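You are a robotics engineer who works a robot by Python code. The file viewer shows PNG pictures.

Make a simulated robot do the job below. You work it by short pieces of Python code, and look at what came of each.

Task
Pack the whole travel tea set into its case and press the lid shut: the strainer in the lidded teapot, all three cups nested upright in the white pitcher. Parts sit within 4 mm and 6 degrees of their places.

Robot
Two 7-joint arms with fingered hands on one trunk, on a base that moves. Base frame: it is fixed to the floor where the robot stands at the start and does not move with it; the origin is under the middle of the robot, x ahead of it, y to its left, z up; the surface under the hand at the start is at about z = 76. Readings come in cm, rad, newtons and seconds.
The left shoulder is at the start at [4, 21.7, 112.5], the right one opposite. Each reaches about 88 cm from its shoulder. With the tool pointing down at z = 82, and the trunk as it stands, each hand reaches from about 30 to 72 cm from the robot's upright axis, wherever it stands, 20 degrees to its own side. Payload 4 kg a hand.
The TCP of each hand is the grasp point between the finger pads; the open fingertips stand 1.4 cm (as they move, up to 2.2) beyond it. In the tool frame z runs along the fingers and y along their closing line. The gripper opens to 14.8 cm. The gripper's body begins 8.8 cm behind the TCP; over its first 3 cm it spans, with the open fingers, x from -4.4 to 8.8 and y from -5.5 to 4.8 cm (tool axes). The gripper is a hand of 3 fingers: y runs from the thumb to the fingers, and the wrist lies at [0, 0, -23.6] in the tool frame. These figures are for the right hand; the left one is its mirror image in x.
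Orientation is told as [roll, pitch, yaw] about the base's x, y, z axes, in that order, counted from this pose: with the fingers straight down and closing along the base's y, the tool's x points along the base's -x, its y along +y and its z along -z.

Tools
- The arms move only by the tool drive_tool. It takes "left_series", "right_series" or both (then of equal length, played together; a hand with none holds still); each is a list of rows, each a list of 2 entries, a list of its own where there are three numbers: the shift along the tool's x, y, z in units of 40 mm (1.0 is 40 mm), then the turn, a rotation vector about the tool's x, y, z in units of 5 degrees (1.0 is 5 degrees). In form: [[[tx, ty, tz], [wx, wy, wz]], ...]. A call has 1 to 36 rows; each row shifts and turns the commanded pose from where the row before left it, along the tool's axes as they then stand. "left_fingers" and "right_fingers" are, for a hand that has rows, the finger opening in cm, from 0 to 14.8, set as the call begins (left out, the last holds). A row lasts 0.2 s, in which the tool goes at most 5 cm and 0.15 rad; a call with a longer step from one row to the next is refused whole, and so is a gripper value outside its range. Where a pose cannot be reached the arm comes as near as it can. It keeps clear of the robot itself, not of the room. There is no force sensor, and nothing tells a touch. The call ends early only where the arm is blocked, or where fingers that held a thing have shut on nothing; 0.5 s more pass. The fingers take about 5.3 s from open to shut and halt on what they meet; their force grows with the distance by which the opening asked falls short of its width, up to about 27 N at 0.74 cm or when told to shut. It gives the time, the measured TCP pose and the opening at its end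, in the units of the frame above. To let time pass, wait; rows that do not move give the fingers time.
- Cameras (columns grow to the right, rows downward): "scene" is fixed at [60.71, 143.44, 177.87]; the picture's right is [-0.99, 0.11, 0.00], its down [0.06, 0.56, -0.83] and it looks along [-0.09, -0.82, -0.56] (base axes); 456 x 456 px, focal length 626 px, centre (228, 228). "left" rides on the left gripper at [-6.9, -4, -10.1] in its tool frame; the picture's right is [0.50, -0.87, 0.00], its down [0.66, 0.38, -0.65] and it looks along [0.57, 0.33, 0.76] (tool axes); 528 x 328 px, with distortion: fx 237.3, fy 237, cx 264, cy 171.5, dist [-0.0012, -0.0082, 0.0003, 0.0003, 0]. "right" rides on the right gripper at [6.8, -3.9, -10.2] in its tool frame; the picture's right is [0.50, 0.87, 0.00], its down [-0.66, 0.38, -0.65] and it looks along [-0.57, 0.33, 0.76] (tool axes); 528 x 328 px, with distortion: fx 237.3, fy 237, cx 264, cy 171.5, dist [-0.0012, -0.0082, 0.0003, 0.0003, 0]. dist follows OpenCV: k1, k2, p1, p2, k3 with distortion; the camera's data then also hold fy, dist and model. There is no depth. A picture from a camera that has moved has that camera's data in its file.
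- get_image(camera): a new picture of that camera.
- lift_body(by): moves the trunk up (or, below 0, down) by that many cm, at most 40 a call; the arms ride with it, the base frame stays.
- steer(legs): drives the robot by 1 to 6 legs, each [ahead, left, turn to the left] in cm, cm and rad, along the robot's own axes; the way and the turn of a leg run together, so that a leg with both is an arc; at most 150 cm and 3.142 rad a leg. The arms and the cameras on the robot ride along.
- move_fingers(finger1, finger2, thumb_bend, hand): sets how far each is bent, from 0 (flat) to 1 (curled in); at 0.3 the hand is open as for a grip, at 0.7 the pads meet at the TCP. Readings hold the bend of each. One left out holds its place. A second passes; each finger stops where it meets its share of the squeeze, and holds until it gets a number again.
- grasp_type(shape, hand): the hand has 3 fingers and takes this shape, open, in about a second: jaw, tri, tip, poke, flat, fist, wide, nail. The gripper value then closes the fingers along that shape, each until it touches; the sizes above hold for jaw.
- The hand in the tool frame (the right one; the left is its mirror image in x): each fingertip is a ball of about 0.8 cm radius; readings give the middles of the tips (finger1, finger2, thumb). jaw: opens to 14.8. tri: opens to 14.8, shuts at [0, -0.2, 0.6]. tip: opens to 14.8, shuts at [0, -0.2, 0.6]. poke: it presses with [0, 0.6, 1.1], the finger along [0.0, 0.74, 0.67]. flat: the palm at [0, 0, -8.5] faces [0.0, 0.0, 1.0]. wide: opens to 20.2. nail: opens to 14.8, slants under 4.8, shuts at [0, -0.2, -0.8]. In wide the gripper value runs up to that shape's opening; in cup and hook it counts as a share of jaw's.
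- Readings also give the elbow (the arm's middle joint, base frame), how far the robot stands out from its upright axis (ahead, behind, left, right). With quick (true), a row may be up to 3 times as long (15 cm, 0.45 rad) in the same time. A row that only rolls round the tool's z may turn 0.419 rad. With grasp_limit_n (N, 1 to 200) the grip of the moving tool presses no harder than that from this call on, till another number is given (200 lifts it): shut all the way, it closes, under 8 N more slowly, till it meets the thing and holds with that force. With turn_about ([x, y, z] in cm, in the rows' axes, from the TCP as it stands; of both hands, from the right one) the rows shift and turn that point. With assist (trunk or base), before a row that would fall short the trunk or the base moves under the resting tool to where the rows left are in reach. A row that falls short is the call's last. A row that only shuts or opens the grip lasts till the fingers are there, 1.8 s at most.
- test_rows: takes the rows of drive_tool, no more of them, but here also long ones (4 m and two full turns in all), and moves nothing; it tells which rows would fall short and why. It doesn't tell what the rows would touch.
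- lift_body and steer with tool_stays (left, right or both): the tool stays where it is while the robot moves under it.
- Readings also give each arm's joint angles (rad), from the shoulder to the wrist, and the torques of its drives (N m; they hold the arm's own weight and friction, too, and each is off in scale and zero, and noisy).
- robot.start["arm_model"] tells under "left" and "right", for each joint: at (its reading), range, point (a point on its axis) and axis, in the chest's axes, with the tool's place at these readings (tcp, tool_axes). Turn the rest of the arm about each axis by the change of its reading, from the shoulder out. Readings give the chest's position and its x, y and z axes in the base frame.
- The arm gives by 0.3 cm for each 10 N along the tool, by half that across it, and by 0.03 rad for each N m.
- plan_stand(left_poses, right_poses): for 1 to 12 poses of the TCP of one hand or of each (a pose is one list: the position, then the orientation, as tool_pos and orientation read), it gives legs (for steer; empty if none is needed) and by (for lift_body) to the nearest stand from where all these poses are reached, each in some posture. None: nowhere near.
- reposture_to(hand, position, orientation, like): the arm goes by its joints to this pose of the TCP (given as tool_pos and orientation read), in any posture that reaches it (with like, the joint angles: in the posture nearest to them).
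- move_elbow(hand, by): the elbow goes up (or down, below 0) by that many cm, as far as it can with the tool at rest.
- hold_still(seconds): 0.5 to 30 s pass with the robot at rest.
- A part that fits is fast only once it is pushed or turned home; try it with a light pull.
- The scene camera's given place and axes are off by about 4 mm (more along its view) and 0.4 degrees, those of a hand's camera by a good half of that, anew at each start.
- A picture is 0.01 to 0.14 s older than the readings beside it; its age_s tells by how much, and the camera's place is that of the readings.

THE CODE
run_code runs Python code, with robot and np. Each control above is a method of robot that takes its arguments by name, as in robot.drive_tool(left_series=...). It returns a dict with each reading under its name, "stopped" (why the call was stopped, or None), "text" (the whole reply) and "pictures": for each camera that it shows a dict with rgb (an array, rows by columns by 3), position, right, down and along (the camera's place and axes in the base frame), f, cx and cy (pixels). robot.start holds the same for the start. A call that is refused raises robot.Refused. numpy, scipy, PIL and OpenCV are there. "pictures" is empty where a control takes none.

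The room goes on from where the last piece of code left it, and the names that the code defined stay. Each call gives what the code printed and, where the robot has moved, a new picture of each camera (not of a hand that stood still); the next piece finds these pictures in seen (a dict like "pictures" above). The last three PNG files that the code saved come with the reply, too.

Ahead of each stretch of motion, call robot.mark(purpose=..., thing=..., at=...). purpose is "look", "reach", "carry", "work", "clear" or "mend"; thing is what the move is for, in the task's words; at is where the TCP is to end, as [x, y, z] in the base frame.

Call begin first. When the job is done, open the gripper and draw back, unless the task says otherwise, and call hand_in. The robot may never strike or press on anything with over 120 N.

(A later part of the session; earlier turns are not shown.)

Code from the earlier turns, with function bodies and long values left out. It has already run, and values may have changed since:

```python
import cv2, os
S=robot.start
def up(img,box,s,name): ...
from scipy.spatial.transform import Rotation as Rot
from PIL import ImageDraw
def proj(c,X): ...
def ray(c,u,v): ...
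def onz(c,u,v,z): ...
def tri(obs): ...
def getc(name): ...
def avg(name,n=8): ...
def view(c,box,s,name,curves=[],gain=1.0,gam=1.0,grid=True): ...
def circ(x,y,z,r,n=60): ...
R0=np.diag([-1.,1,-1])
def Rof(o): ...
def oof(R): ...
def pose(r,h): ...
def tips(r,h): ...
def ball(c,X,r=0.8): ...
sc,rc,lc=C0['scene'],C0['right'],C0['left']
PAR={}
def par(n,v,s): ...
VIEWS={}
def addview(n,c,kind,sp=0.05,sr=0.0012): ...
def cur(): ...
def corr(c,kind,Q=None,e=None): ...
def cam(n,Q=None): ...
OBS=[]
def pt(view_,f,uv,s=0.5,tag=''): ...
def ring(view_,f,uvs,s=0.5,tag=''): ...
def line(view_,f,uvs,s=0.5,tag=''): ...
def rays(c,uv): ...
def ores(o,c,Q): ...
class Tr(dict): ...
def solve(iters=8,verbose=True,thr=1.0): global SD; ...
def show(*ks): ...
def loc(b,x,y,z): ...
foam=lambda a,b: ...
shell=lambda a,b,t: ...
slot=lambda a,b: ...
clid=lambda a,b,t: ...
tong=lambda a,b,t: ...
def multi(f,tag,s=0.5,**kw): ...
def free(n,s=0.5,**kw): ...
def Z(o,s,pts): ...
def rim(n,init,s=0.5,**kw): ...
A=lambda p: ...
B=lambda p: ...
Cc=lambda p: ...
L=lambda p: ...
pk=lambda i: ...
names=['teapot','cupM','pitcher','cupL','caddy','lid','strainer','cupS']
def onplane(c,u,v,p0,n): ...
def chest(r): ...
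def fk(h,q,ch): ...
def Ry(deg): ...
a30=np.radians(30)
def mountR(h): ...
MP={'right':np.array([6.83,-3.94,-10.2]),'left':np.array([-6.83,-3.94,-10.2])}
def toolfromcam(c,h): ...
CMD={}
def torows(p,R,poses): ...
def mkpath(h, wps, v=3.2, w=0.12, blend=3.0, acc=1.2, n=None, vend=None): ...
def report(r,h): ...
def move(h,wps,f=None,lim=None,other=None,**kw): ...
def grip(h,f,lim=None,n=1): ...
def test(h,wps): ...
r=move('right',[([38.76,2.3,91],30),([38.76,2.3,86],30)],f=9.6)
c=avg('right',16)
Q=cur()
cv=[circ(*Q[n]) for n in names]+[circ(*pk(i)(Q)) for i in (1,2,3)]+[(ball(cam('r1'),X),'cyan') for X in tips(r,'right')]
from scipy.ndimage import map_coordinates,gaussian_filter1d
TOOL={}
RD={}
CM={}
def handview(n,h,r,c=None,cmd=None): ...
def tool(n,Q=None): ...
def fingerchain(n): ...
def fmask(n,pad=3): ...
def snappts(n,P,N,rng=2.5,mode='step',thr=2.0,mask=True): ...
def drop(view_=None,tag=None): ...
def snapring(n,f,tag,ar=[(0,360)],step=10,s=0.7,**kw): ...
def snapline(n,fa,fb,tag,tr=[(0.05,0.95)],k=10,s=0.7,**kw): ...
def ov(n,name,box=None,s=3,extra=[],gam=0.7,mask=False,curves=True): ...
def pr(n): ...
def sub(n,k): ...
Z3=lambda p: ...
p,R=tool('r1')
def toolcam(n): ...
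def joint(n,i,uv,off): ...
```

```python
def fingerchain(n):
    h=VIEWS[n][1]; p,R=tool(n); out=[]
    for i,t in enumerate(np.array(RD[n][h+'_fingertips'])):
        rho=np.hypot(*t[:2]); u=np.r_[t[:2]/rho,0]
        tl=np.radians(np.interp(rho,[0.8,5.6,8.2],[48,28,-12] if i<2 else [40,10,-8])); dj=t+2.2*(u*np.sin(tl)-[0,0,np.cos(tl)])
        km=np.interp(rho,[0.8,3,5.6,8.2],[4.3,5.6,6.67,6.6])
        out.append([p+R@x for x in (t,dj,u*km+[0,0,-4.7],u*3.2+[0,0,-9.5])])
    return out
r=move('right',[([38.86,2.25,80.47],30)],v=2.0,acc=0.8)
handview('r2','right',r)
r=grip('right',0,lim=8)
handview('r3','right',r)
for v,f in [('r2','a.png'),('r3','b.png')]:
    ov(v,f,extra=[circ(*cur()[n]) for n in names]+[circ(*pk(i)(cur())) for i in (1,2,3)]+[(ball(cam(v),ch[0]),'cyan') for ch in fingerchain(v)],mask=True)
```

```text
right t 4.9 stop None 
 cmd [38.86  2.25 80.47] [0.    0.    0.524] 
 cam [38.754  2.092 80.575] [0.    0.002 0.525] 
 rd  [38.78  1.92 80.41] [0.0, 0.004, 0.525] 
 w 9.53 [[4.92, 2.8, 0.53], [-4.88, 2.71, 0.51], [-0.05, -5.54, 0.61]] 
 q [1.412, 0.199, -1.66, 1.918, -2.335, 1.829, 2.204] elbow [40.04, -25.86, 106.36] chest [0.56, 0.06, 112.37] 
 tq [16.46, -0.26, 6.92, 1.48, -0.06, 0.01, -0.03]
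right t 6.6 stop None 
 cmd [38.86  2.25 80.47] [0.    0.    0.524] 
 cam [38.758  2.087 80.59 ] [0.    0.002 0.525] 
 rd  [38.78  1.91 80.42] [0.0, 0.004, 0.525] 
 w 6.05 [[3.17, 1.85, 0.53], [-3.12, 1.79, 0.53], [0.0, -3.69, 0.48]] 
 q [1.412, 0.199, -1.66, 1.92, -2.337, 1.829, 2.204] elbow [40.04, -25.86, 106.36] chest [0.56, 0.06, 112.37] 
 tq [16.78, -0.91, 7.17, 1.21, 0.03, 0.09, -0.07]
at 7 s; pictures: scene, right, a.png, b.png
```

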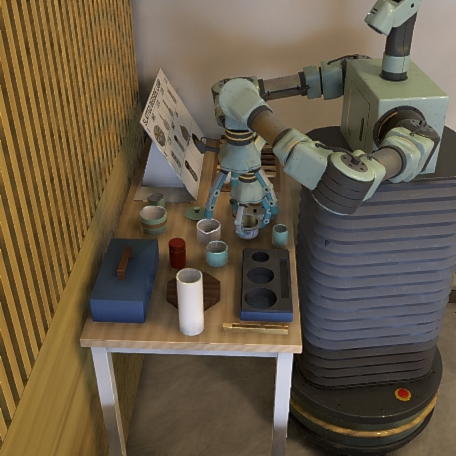

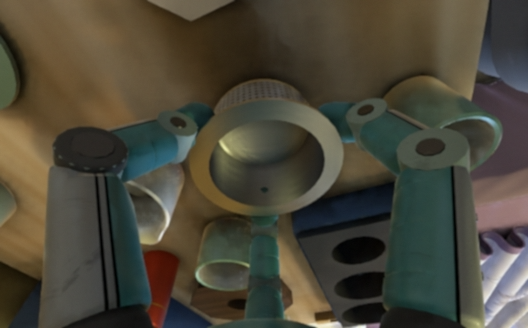

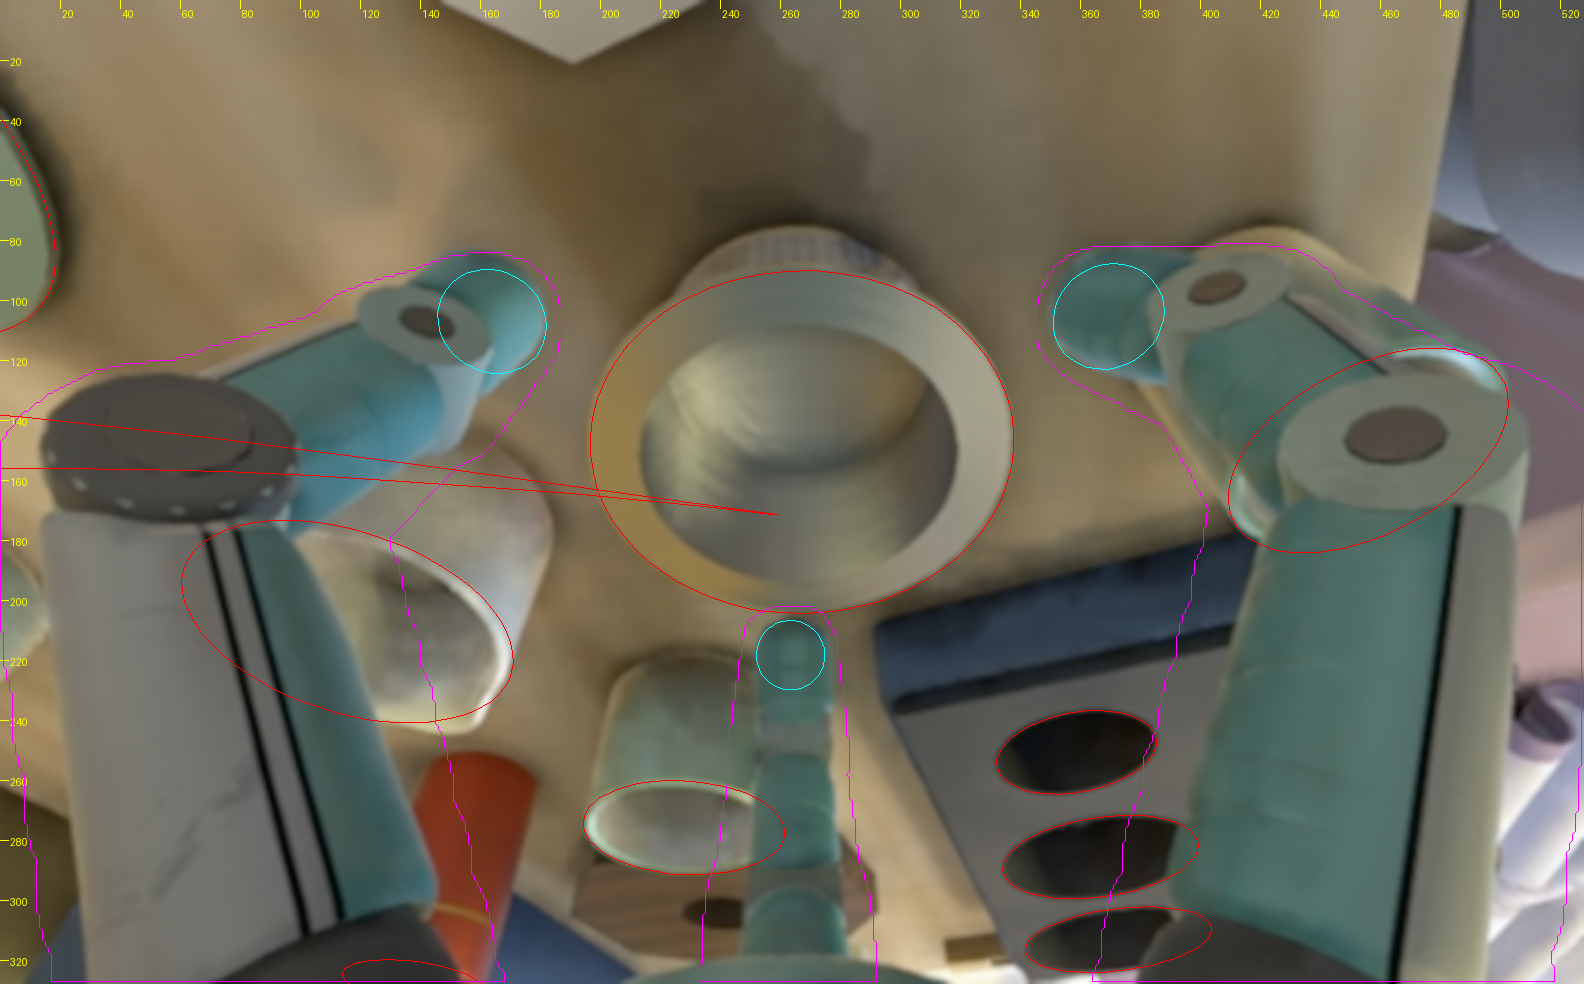

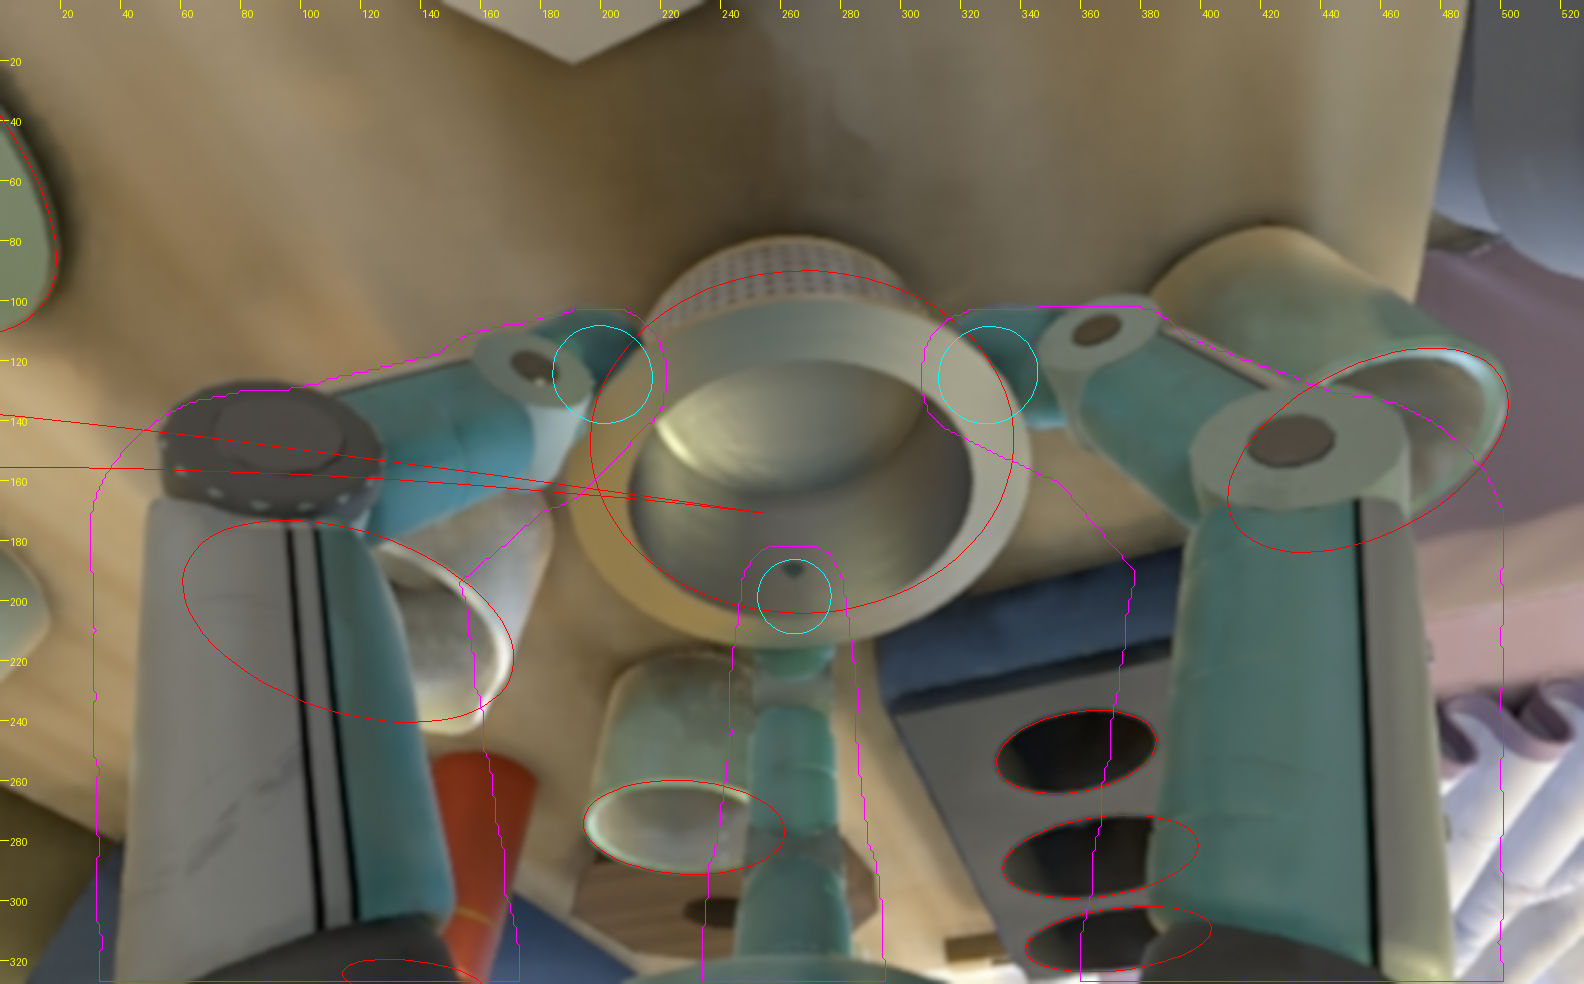

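```python
_proj=proj
def proj(c,X):
    X=np.atleast_2d(np.array(X,float))-c['position']; z=np.maximum(X@c['along'],0.05)
    x=X@c['right']/z; y=X@c['down']/z
    if 'dist' in c:
        k1,k2,p1,p2,k3=c['dist']; r2=np.minimum(x*x+y*y,2.5); f=1+k1*r2+k2*r2*r2
        x,y=x*f+2*p1*x*y+p2*(r2+2*x*x), y*f+p1*(r2+2*y*y)+2*p2*x*y
    return np.stack([c['cx']+c['f']*x,c['cy']+c.get('fy',c['f'])*y],1)
def xcam(c,p,R):
    d=dict(c); d['position']=R.T@(c['position']-p)
    for k in('right','down','along'): d[k]=R.T@c[k]
    return d
def heldframe(n,k,Q):
    # object frame (z up along the object) in the base; Q[k]=[x,y,z in tool, tilt x, tilt y, (spin)]
    p,R=tool(n,Q); a=Q[k]; Ro=cv2.Rodrigues(np.array([a[3],a[4],0.]))[0]@R0
    if len(a)>5: Ro=Ro@cv2.Rodrigues(np.array([0,0,a[5]]))[0]
    return p+R@a[:3],R@Ro
_ores0=ores
def ores(o,c,Q):
    if o[0]=='ring':
        g=o[2](Q)
        if isinstance(g,tuple):
            p,R,x=g; return _ores0(('ring',o[1],lambda Q:x,o[3],o[4],o[5]),xcam(c,p,R),Q)
    return _ores0(o,c,Q)
_circ=circ
def circ(*a,**k):
    if len(a)==3: return a[0]+_circ(*a[2])@a[1].T
    return _circ(*a,**k)
def hring(n,k,dz,rad): return lambda Q:(*heldframe(n,k,Q),np.array([0,0,dz(Q) if callable(dz) else dz,rad(Q) if callable(rad) else rad]))
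def snapring(n,f,tag,ar=[(0,360)],step=10,s=0.7,rel=False,**kw):
    if isinstance(f,str): f=(lambda Q,k=f:Q[k])
    c=cam(n); g=f(cur())
    if isinstance(g,tuple): c=xcam(c,g[0],g[1]); g=g[2]
    x,y,z,rr=g; a=np.radians(np.concatenate([np.arange(a0,a1+.01 if a1-a0<360 else a1,step) for a0,a1 in ar]))
    if rel: a=a+np.arctan2(c['position'][1]-y,c['position'][0]-x)
    X=lambda a,rr:np.stack([x+rr*np.cos(a),y+rr*np.sin(a),z+0*a],1)
    P=proj(c,X(a,rr)); T=proj(c,X(a+.01,rr))-P; N=np.c_[T[:,1],-T[:,0]]; N/=np.linalg.norm(N,axis=1)[:,None]
    N*=np.sign(np.sum(N*(proj(c,X(a,rr+.1))-P),1))[:,None]
    uv=snappts(n,P,N,**kw); drop(n,tag)
    if len(uv): ring(n,f,uv,s,tag)
def tipcentre(r,h):
    t=np.array(r[h+'_fingertips']); A_=2*(t[1:,:2]-t[0,:2]); b=np.sum(t[1:,:2]**2,1)-np.sum(t[0,:2]**2); c=np.linalg.solve(A_,b); return c,np.linalg.norm(t[0,:2]-c)
def con(f,s,tag): OBS.append(('fn',None,lambda Q,c:f(Q),None,s,tag))
def same(a,b,s=0.01): con(lambda Q:np.r_[tool(a,Q)[0]-tool(b,Q)[0],20*cv2.Rodrigues(tool(a,Q)[1].T@tool(b,Q)[1])[0].ravel()],s,'same')
def pockets(v,ids=(1,2,3),rng=2):
    for i in ids: snapring(v,pk(i),'pk%d'%i,step=15,rng=rng,mode='up',thr=5)
par('h_str',[0,0,-0.4,0,0],np.array([1,1,1,.1,.1]))
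r_out=lambda Q:Q['strainer'][3]; r_in=lambda Q:Q['strainer'][3]+Q['str_in'][1]
tc3=tipcentre(RD['r3'],'right');print(tc3)
con(lambda Q:Q['h_str'][:2]-tc3[0],0.04,'tipc')
ring('r3',hring('r3','h_str',0,r_in),Z3([(628,485),(797,360),(973,483),(797,620)]),.7,'hin')
ring('r3',hring('r3','h_str',0,r_out),Z3([(568,475),(1031,470),(797,649)]),.7,'hout')
multi(foam(1,-1),'f+-',r2=(298,238.7),r3=(298,238.7))
solve()
for it in range(2):
    snapring('r2','strainer','strainer',[(70,290)],rel=True,rng=2); snapring('r2',sub('strainer','str_in'),'str_in',rng=2,thr=4)
    for v in('r2','r3'): pockets(v); snapring(v,'lid','lid',rng=3)
    snapring('r3',hring('r3','h_str',0,r_out),'hout',[(50,310)],rel=True,rng=2,mask=False); snapring('r3',hring('r3','h_str',0,r_in),'hin',rng=2,thr=4,mask=False)
    solve()
show('m_right','v_r0','v_r1','v_r2','v_r3','tz','strainer','h_str','teapot')
ov('r3','a.png')
for v in ['r0','r1','r2']: print(tool(v)[0]-CM[v][0])
for a in [('r3',2,(178,122.5),.95),('r3',0,(365.6,109.7),.95),('r3',0,(430.3,147),1.1)]: print(a,*joint(*a))
```

```text
(array([ 0.043, -0.038]), np.float64(3.6527465437655358))
rms 0.573033137827699
  big ring l0 tube 1.9
rms 0.564489825692357
  big ring l0 tube 1.9
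  big ring r1 lid 1.05
rms 0.539129610960019
  big ring l0 tube 1.9
  big ring r1 lid 1.05
m_right [-0.147 -0.122  0.248 -0.    -0.001 -0.001] +- [0.045 0.082 0.084 0.001 0.002 0.002]
v_r0 [ 0.013 -0.002  0.007  0.001 -0.001  0.001] +- [0.056 0.055 0.059 0.001 0.001 0.001]
v_r1 [-0.001 -0.039 -0.003 -0.001 -0.001  0.   ] +- [0.041 0.041 0.041 0.001 0.001 0.001]
v_r2 [-0.016  0.041  0.001 -0.001  0.    -0.001] +- [0.04  0.04  0.043 0.001 0.001 0.001]
v_r3 [-0.032  0.012 -0.015  0.     0.    -0.001] +- [0.045 0.045 0.044 0.001 0.001 0.001]
tz [75.926] +- [0.12]
strainer [38.825  2.096 80.078  3.808] +- [0.049 0.055 0.109 0.016]
h_str [ 0.051 -0.022 -0.851  0.073 -0.003] +- [0.037 0.038 0.109 0.005 0.005]
teapot [64.359 -5.195 81.626  3.826] +- [0.109 0.101 0.142 0.045]
[0.014 0.017 0.015]
[-0.163 -0.126 -0.049]
[-0.109 -0.211  0.017]
('r3', 2, (178, 122.5), 0.95) [ 4.659 -1.571] tip [3.69 0.48]
('r3', 0, (365.6, 109.7), 0.95) [ 5.155 -0.948] tip [3.67 0.53]
('r3', 0, (430.3, 147), 1.1) [ 5.945 -4.347] tip [3.67 0.53]
at 7 s; pictures: a.png
```

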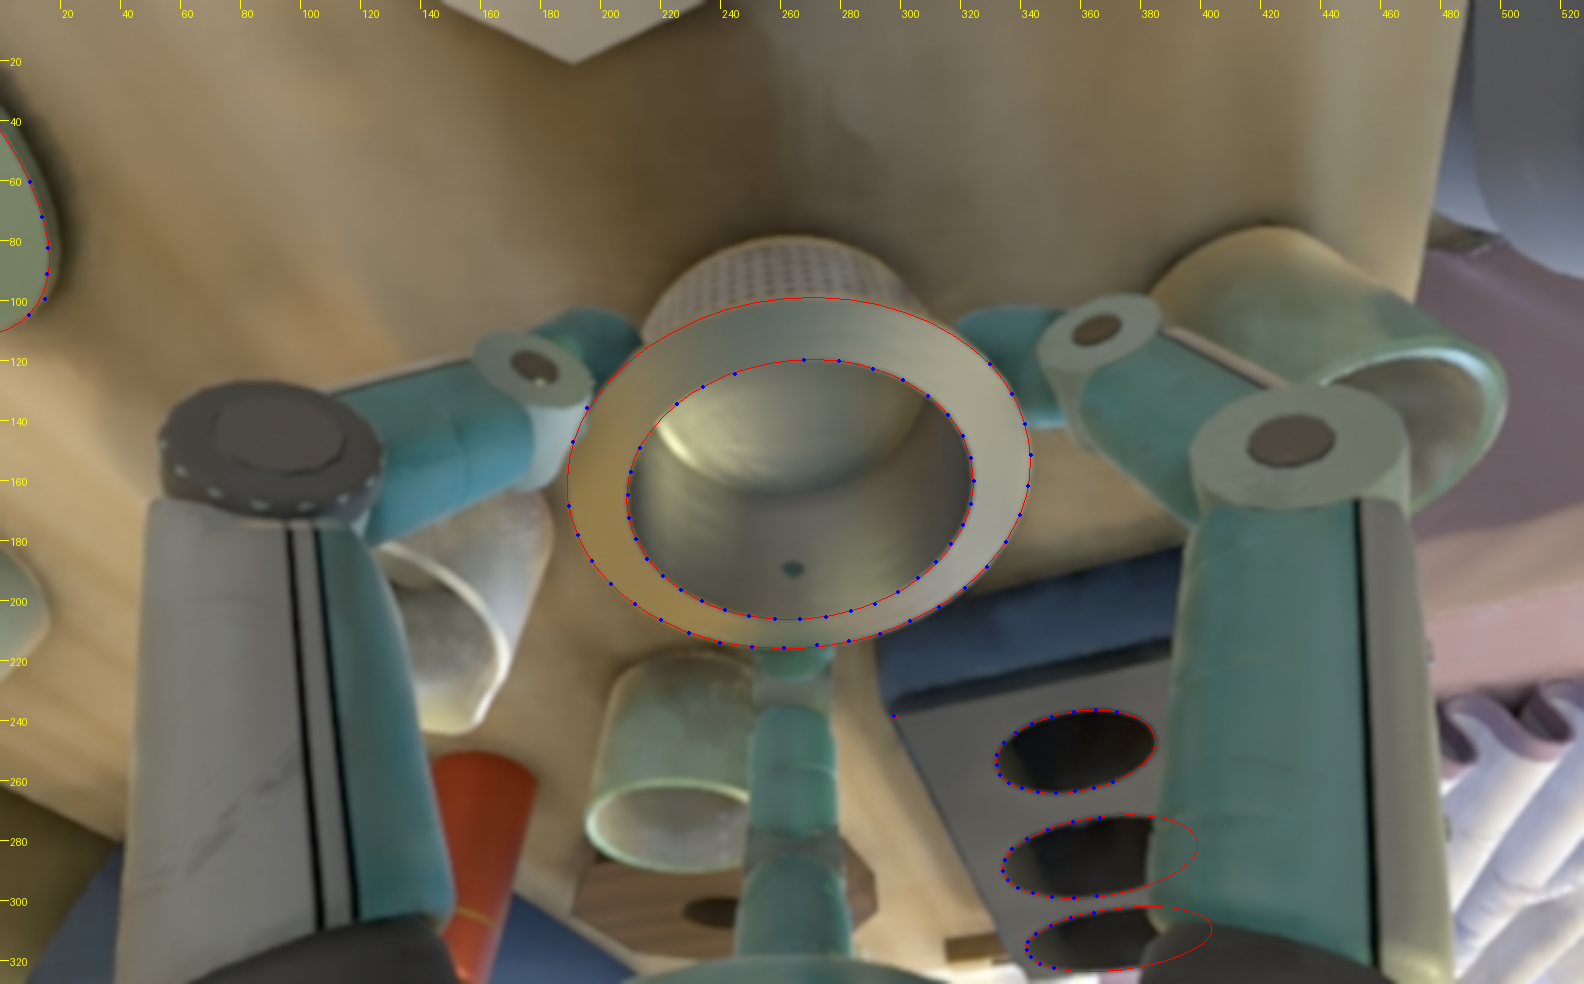

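```python
drop(None,'tipc')
def tipcon(k,r,h,s=0.04):
    c,_=tipcentre(r,h); zt=np.mean(np.array(r[h+'_fingertips'])[:,2])
    con(lambda Q:Q[k][:2]+(zt-Q[k][2])*np.array([Q[k][4],-Q[k][3]])-c,s,'tipc'+k)
tipcon('h_str',RD['r3'],'right')
robot.mark(purpose='carry',thing='strainer into the teapot',at=[64.4,-5.2,83.1])
r=move('right',[([38.86,2.25,87.5],30),([64.45,-5.05,88.5],-30),([64.45,-5.05,86.3],-30)])
handview('r4','right',r); addview('s4',avg('scene',4),'scene')
Q=cur()
ov('r4','a.png',extra=[circ(*Q[n]) for n in names if n!='strainer']+[(circ(*hring('r4','h_str',0,r_out)(Q)),'cyan')])
```

```text
right t 10.7 stop None 
 cmd [64.45 -5.05 86.3 ] [ 0.     0.    -0.524] 
 cam [64.474 -5.246 86.627] [-0.    -0.001 -0.528] 
 rd  [64.42 -5.18 86.49] [0.001, -0.002, -0.527] 
 w 5.97 [[3.25, 1.85, 0.59], [-3.12, 1.79, 0.53], [0.0, -3.69, 0.48]] 
 q [1.529, 0.061, -1.553, 0.757, -2.211, 1.878, 2.194] elbow [40.51, -20.94, 110.97] chest [0.63, 0.12, 112.44] 
 tq [22.39, -0.11, 5.35, 0.7, -0.02, 0.17, -0.04]
at 11 s; pictures: scene, right, a.png
```

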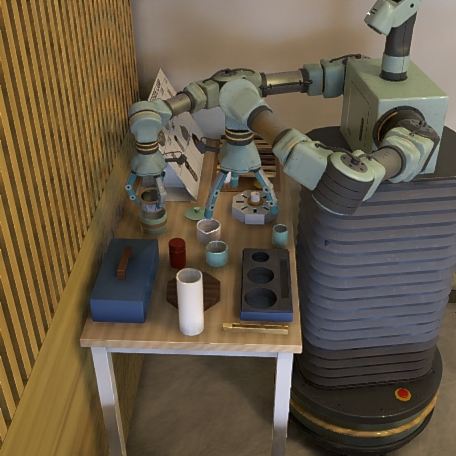

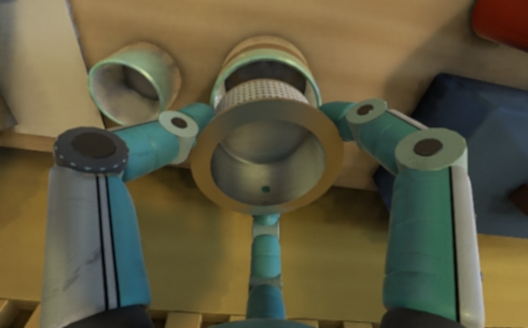

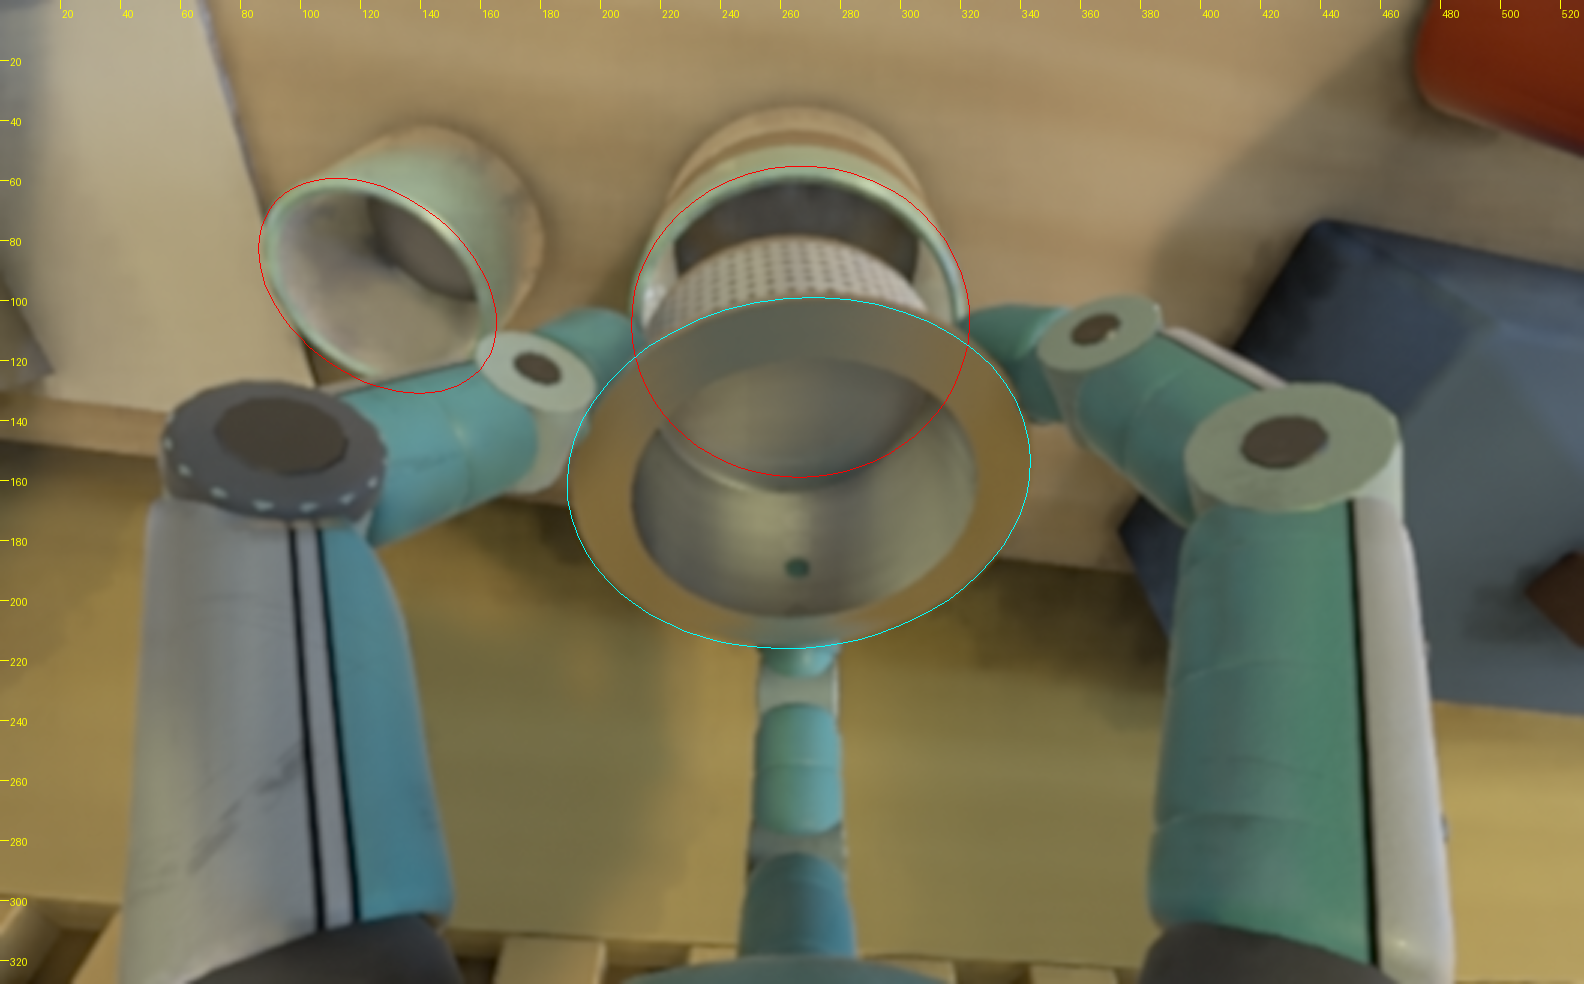

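```python
par('bias',[0.07,0.07],0.05); par('wall',0.25,0.1); par('wallT',0.3,0.1)
for i,o in enumerate(OBS):
    if o[0]=='ring' and o[1] in('s0','r0') and o[5] in names and not(o[1]=='r0' and o[5] in('lid','strainer')):
        OBS[i]=(o[0],o[1],(lambda Q,k=o[5],j=int(o[1]=='r0'):Q[k]+[0,0,0,Q['bias'][j]]),o[3],o[4],o[5])
drop('l0','tube')
inner=lambda k,w='wall':(lambda Q:Q[k]-[0,0,0,Q[w][0]])
ring('r4',inner('teapot','wallT'),Z3([(800,181),(700,220),(890,216),(643,310),(955,310)]),.7,'teapot_in')
ring('r4',pr('teapot'),Z3([(629,305),(967,310)]),.7,'teapot')
ring('r4',inner('cupM'),Z3([(350,194),(430,235),(480,310),(278,250),(320,340)]),.7,'cupM_in')
multi(clid(-1,-1,0),'L',.8,r4=(440.5,72.7)); multi(clid(1,-1,0),'L',.8,r4=(372.7,176.7))
par('h_str4',PAR['h_str'][0],np.array([1,1,1,.1,.1])); tipcon('h_str4',RD['r4'],'right')
solve()
for it in range(2):
    snapring('r4',inner('teapot','wallT'),'teapot_in',[(-50,50)],rel=True,mode='up',rng=1.5)
    snapring('r4',inner('cupM'),'cupM_in',[(-60,60)],rel=True,mode='up',rng=1.5)
    snapring('r4','cupM','cupM',[(90,270)],rel=True,rng=2)
    snapring('r4',hring('r4','h_str4',0,r_out),'hout',rng=2,mask=False,thr=4); snapring('r4',hring('r4','h_str4',0,r_in),'hin',rng=2,thr=4,mask=False)
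    solve()
show('m_right','v_r4','tz','teapot','wallT','cupM','wall','bias','h_str4')
Q=cur(); p,R=heldframe('r4','h_str4',Q); print('flange',p,'bottom',p-4.15*R[:,2],'tool',tool('r4')[0])
ov('r4','a.png',(60,10,400,240),5)
```

```text
rms 0.46847331418602156
  big ring r1 lid 1.06
rms 0.48828686948452893
  big ring r1 lid 1.05
rms 0.49296459197446757
  big ring r1 lid 1.05
m_right [-0.067 -0.072  0.271 -0.    -0.001 -0.001] +- [0.038 0.079 0.082 0.001 0.002 0.002]
v_r4 [ 0.037  0.001 -0.001 -0.    -0.     0.   ] +- [0.056 0.056 0.057 0.001 0.001 0.001]
tz [75.987] +- [0.118]
teapot [64.309 -5.161 81.688  3.777] +- [0.095 0.066 0.138 0.039]
wallT [0.376] +- [0.049]
cupM [ 63.449 -14.743  80.827   2.471] +- [0.078 0.084 0.144 0.031]
wall [0.274] +- [0.047]
bias [0.047 0.086] +- [0.03  0.028]
h_str4 [ 0.092  0.113 -0.843  0.085 -0.009] +- [0.029 0.03  0.107 0.005 0.005]
flange [64.465 -5.07  87.403] bottom [64.327 -5.397 83.268] tool [64.488 -5.215 86.56 ]
at 11 s; pictures: a.png
```

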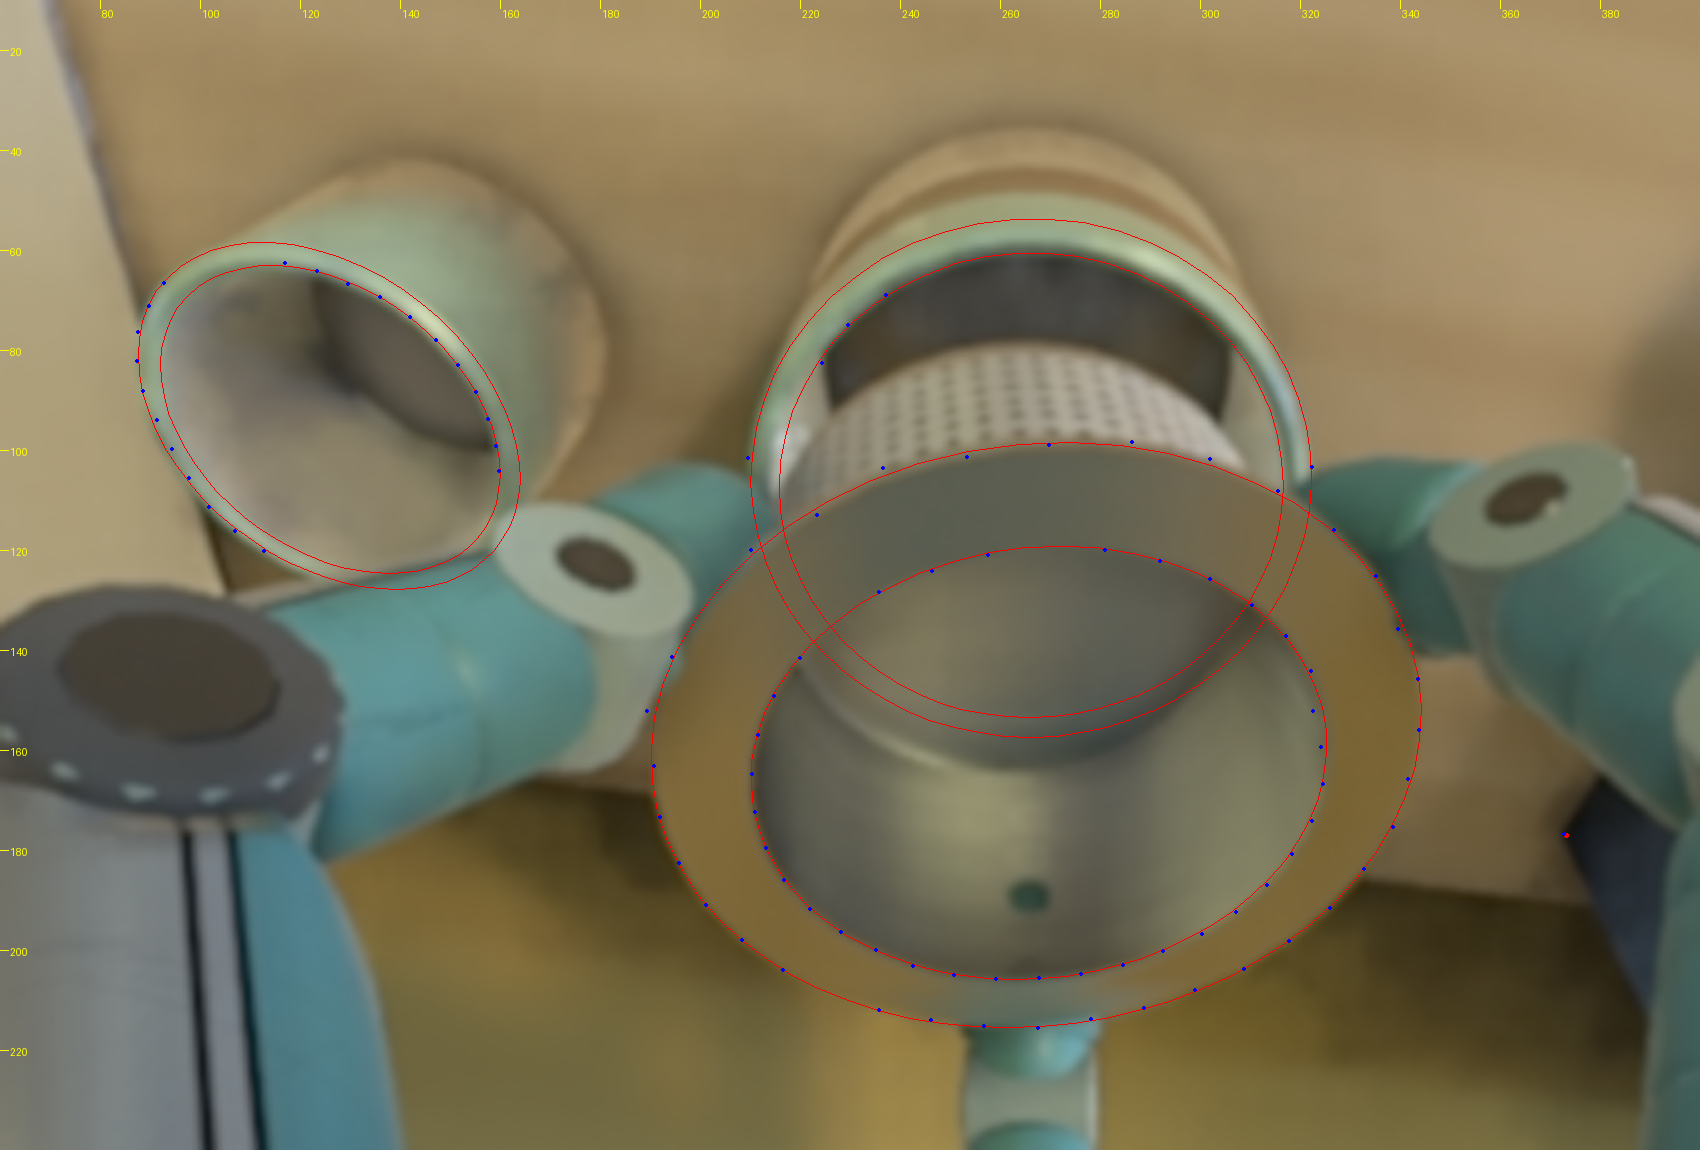

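```python
for it in range(2):
    snapring('r4',inner('teapot','wallT'),'teapot_in',[(-50,50)],rel=True,mode='up',rng=3)
    solve(verbose=False)
show('m_right','teapot','wallT')
Q=cur(); p,R=heldframe('r4','h_str4',Q); print('flange',p,'bottom',p-4.15*R[:,2],'tool',tool('r4')[0])
ov('r4','a.png',(190,20,340,130),8,extra=[(circ(*Q['teapot'][:2],z,3.75),'cyan') for z in(76.8,)]+[(circ(p,R,[0,0,-4.1,3.0]),'cyan')])
view(cam('s4'),(120,150,200,245),11,'b.png',[circ(*Q['teapot'])])
```

```text
m_right [-0.067 -0.065  0.27  -0.    -0.001 -0.001] +- [0.038 0.079 0.082 0.001 0.002 0.002]
teapot [64.264 -5.14  81.696  3.765] +- [0.09  0.063 0.137 0.038]
wallT [0.315] +- [0.045]
flange [64.474 -5.069 87.414] bottom [64.336 -5.395 83.279] tool [64.497 -5.215 86.564]
at 11 s; pictures: a.png, b.png
```

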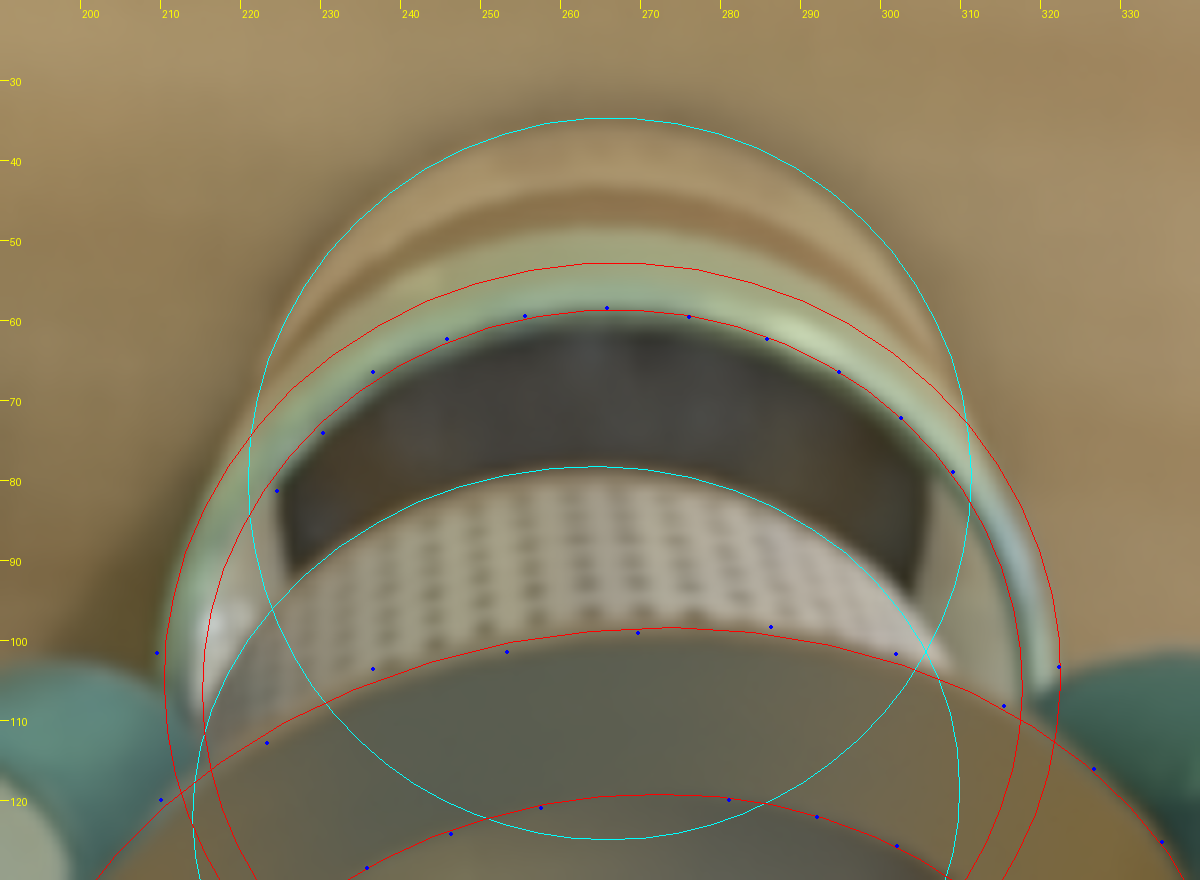

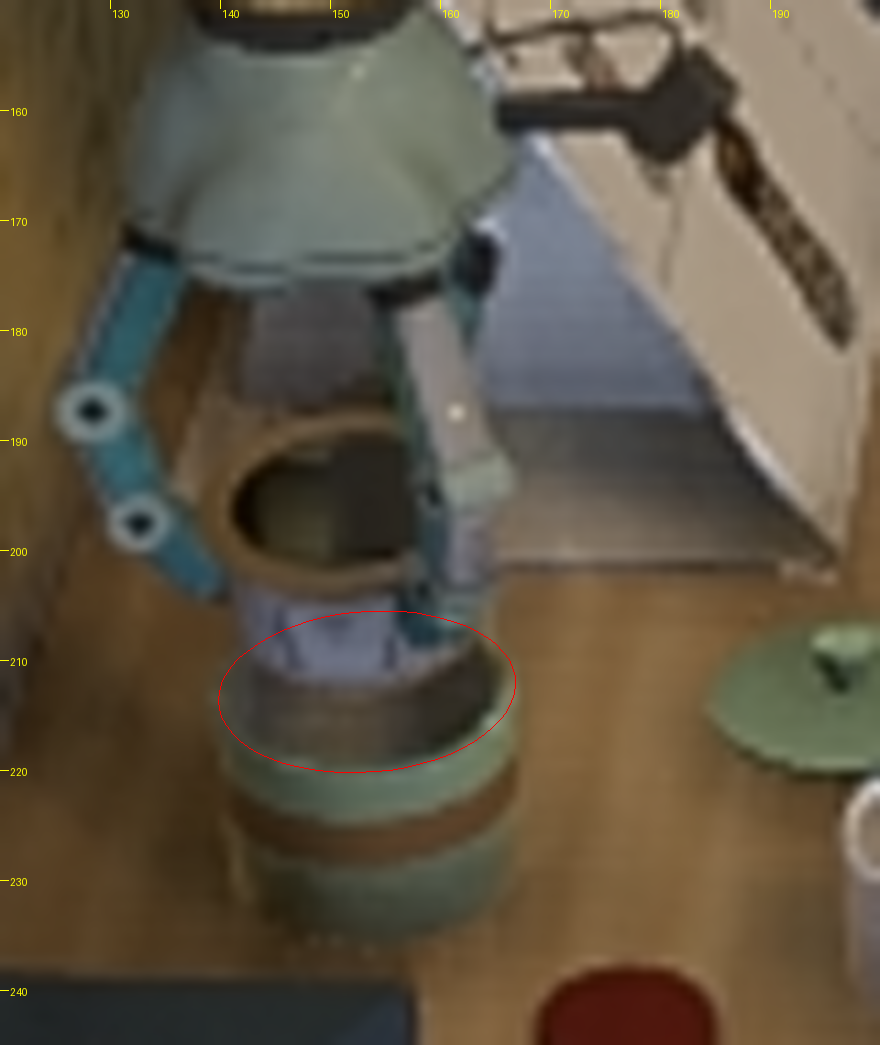

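```python
r=move('right',[([64.28,-4.92,85.3],-30),([64.28,-4.92,83.02],-30)],v=1.2,acc=0.6)
r=grip('right',7.3)
handview('r5','right',r); addview('s5',avg('scene',4),'scene')
Q=cur()
ov('r5','a.png',extra=[circ(*Q[n]) for n in names if n!='strainer'])
view(cam('s5'),(120,150,200,245),11,'b.png',[circ(*Q['teapot'])])
```

```text
right t 12.0 stop None 
 cmd [64.28 -4.92 83.02] [ 0.     0.    -0.524] 
 cam [64.156 -4.919 83.223] [-0.001  0.    -0.524] 
 rd  [64.1  -5.1  83.16] [0.001, -0.002, -0.526] 
 w 5.86 [[3.25, 1.85, 0.59], [-3.12, 1.79, 0.53], [0.0, -3.69, 0.48]] 
 q [1.471, 0.056, -1.55, 0.75, -2.222, 1.819, 2.22] elbow [40.18, -20.88, 108.62] chest [0.63, 0.12, 112.44] 
 tq [21.68, -1.01, 5.13, 0.48, -0.01, 0.02, -0.09]
right t 13.1 stop None 
 cmd [64.28 -4.92 83.02] [ 0.     0.    -0.524] 
 cam [64.168 -4.934 83.244] [-0.001  0.    -0.525] 
 rd  [64.11 -5.12 83.18] [0.001, -0.002, -0.526] 
 w 7.32 [[3.74, 2.28, 0.65], [-3.89, 2.19, 0.46], [-0.03, -4.39, 0.57]] 
 q [1.473, 0.056, -1.55, 0.75, -2.222, 1.819, 2.22] elbow [40.18, -20.88, 108.62] chest [0.63, 0.12, 112.44] 
 tq [21.77, -1.02, 5.0, 0.46, 0.03, 0.09, -0.08]
at 13 s; pictures: scene, right, a.png, b.png
```

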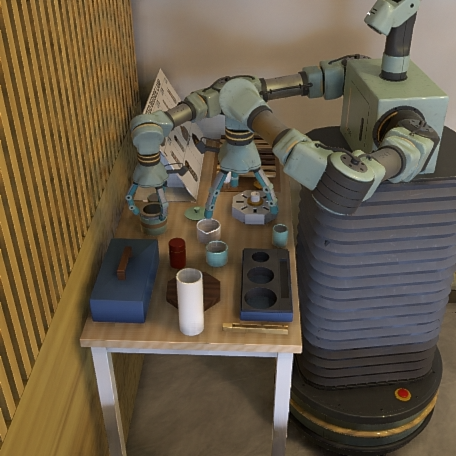

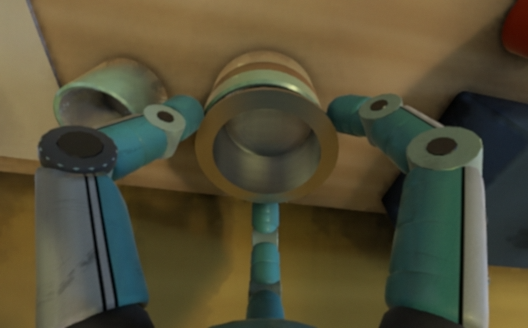

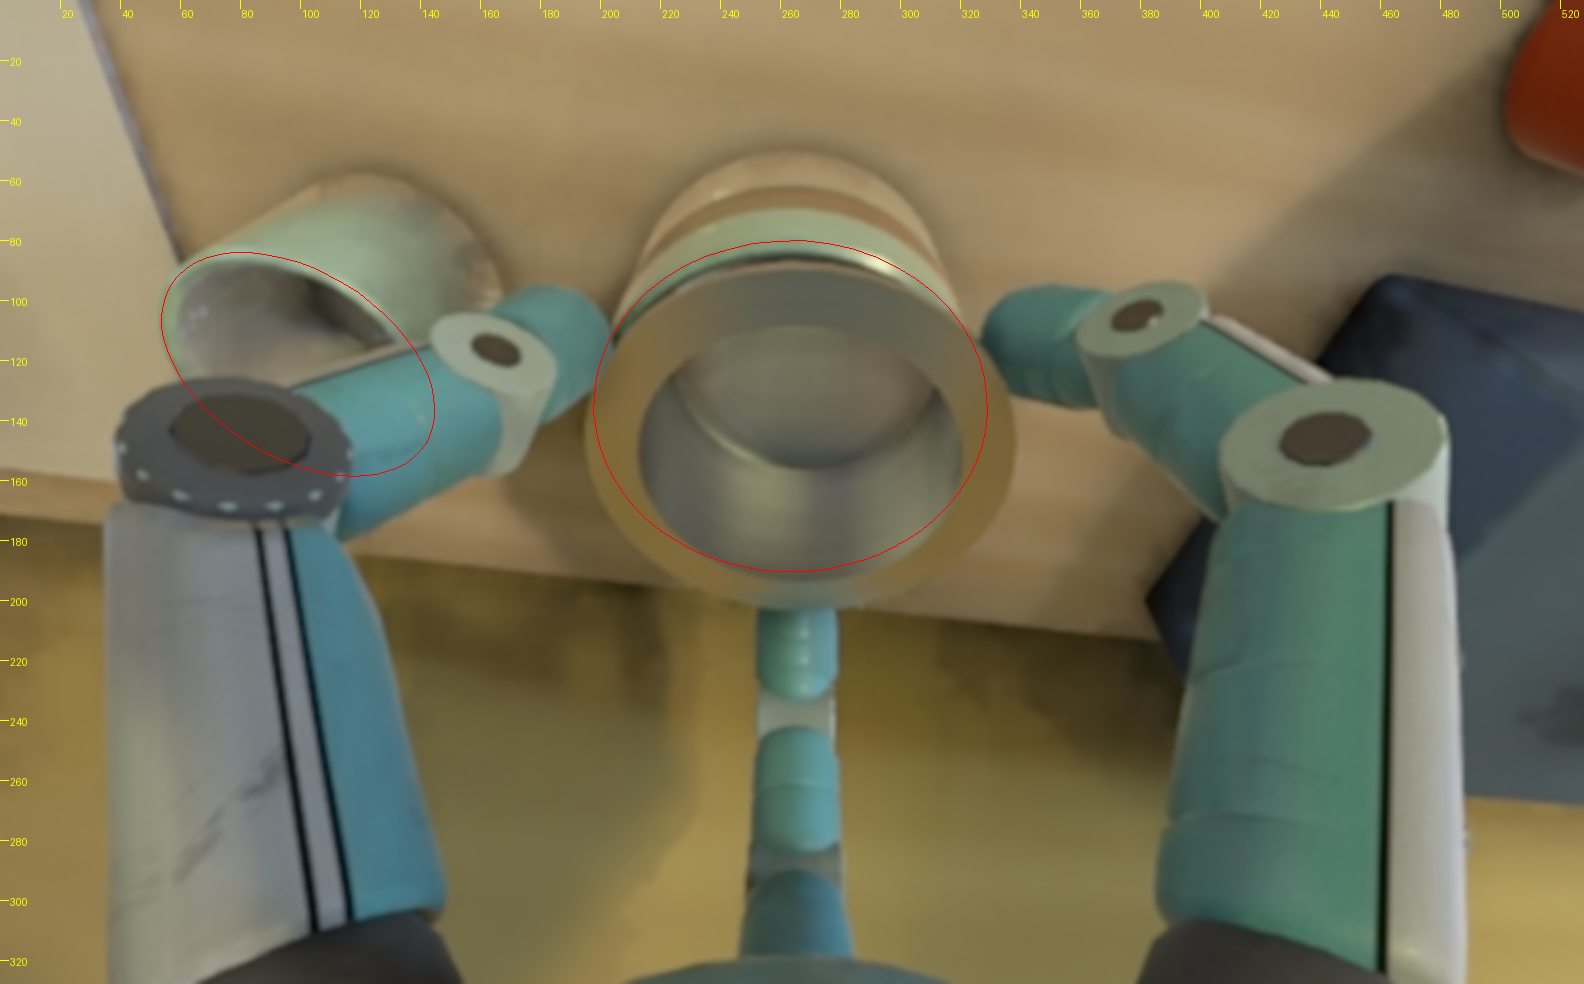

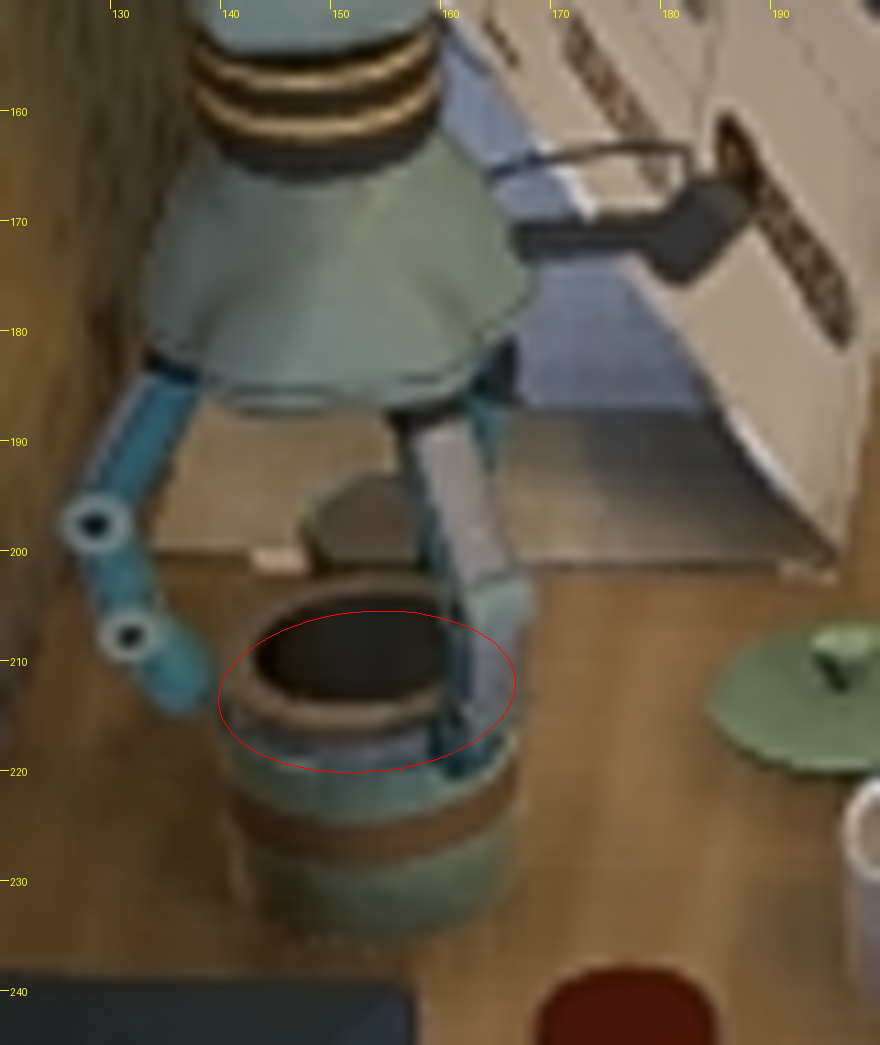

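```python
par('band',[-1.5,-3.3,0.02],np.array([1,1,.03]))
band=lambda i,k='teapot':(lambda Q:np.r_[Q[k][:2],Q[k][2]+Q['band'][i],Q['teapot'][3]+Q['band'][2]])
ring('r5',band(0),Z3([(795,208)]),.7,'b0');ring('r5',band(1),Z3([(795,185)]),.7,'b1')
multi(clid(-1,-1,0),'L',.8,r5=(462.5,91)); multi(clid(1,-1,0),'L',.8,r5=(381.3,199.7))
par('h_str5',[0,0,.5,0,0],np.array([1,1,1,.1,.1]))
ring('r5',hring('r5','h_str5',0,r_in),Z3([(638,450),(800,324),(963,450),(800,580)]),.7,'hin')
ring('r5',hring('r5','h_str5',0,r_out),Z3([(584,435),(1017,435),(800,610)]),.7,'hout')
solve(verbose=False)
for it in range(2):
    for v in('r4','r5'):
        for i in(0,1): snapring(v,band(i),'b%d'%i,[(-50,50)],rel=True,rng=2)
    snapring('r5',inner('cupM'),'cupM_in',[(-60,60)],rel=True,mode='up',rng=2.5)
    snapring('r5',hring('r5','h_str5',0,r_out),'hout',[(60,300)],rel=True,rng=2,mask=False,thr=4); snapring('r5',hring('r5','h_str5',0,r_in),'hin',rng=2,thr=4,mask=False)
    solve()
show('m_right','teapot','band','h_str5')
Q=cur(); p,R=heldframe('r5','h_str5',Q); print('flange',p,'bottom',p-4.15*R[:,2],'tool',tool('r5')[0])
ov('r5','a.png',(150,30,380,220),6)
```

```text
rms 0.522283294506276
  big ring r1 lid 1.05
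rms 0.4971061964820078
  big ring r1 lid 1.05
m_right [-0.066 -0.067  0.288 -0.001 -0.001 -0.001] +- [0.037 0.077 0.081 0.001 0.002 0.002]
teapot [64.275 -5.164 81.694  3.781] +- [0.084 0.053 0.134 0.036]
band [-1.16  -2.457  0.01 ] +- [0.133 0.145 0.023]
h_str5 [ 0.006  0.054  0.184 -0.022  0.037] +- [0.033 0.032 0.107 0.006 0.006]
flange [64.266 -4.981 83.006] bottom [64.186 -4.827 78.859] tool [64.244 -5.031 83.189]
at 13 s; pictures: a.png
```

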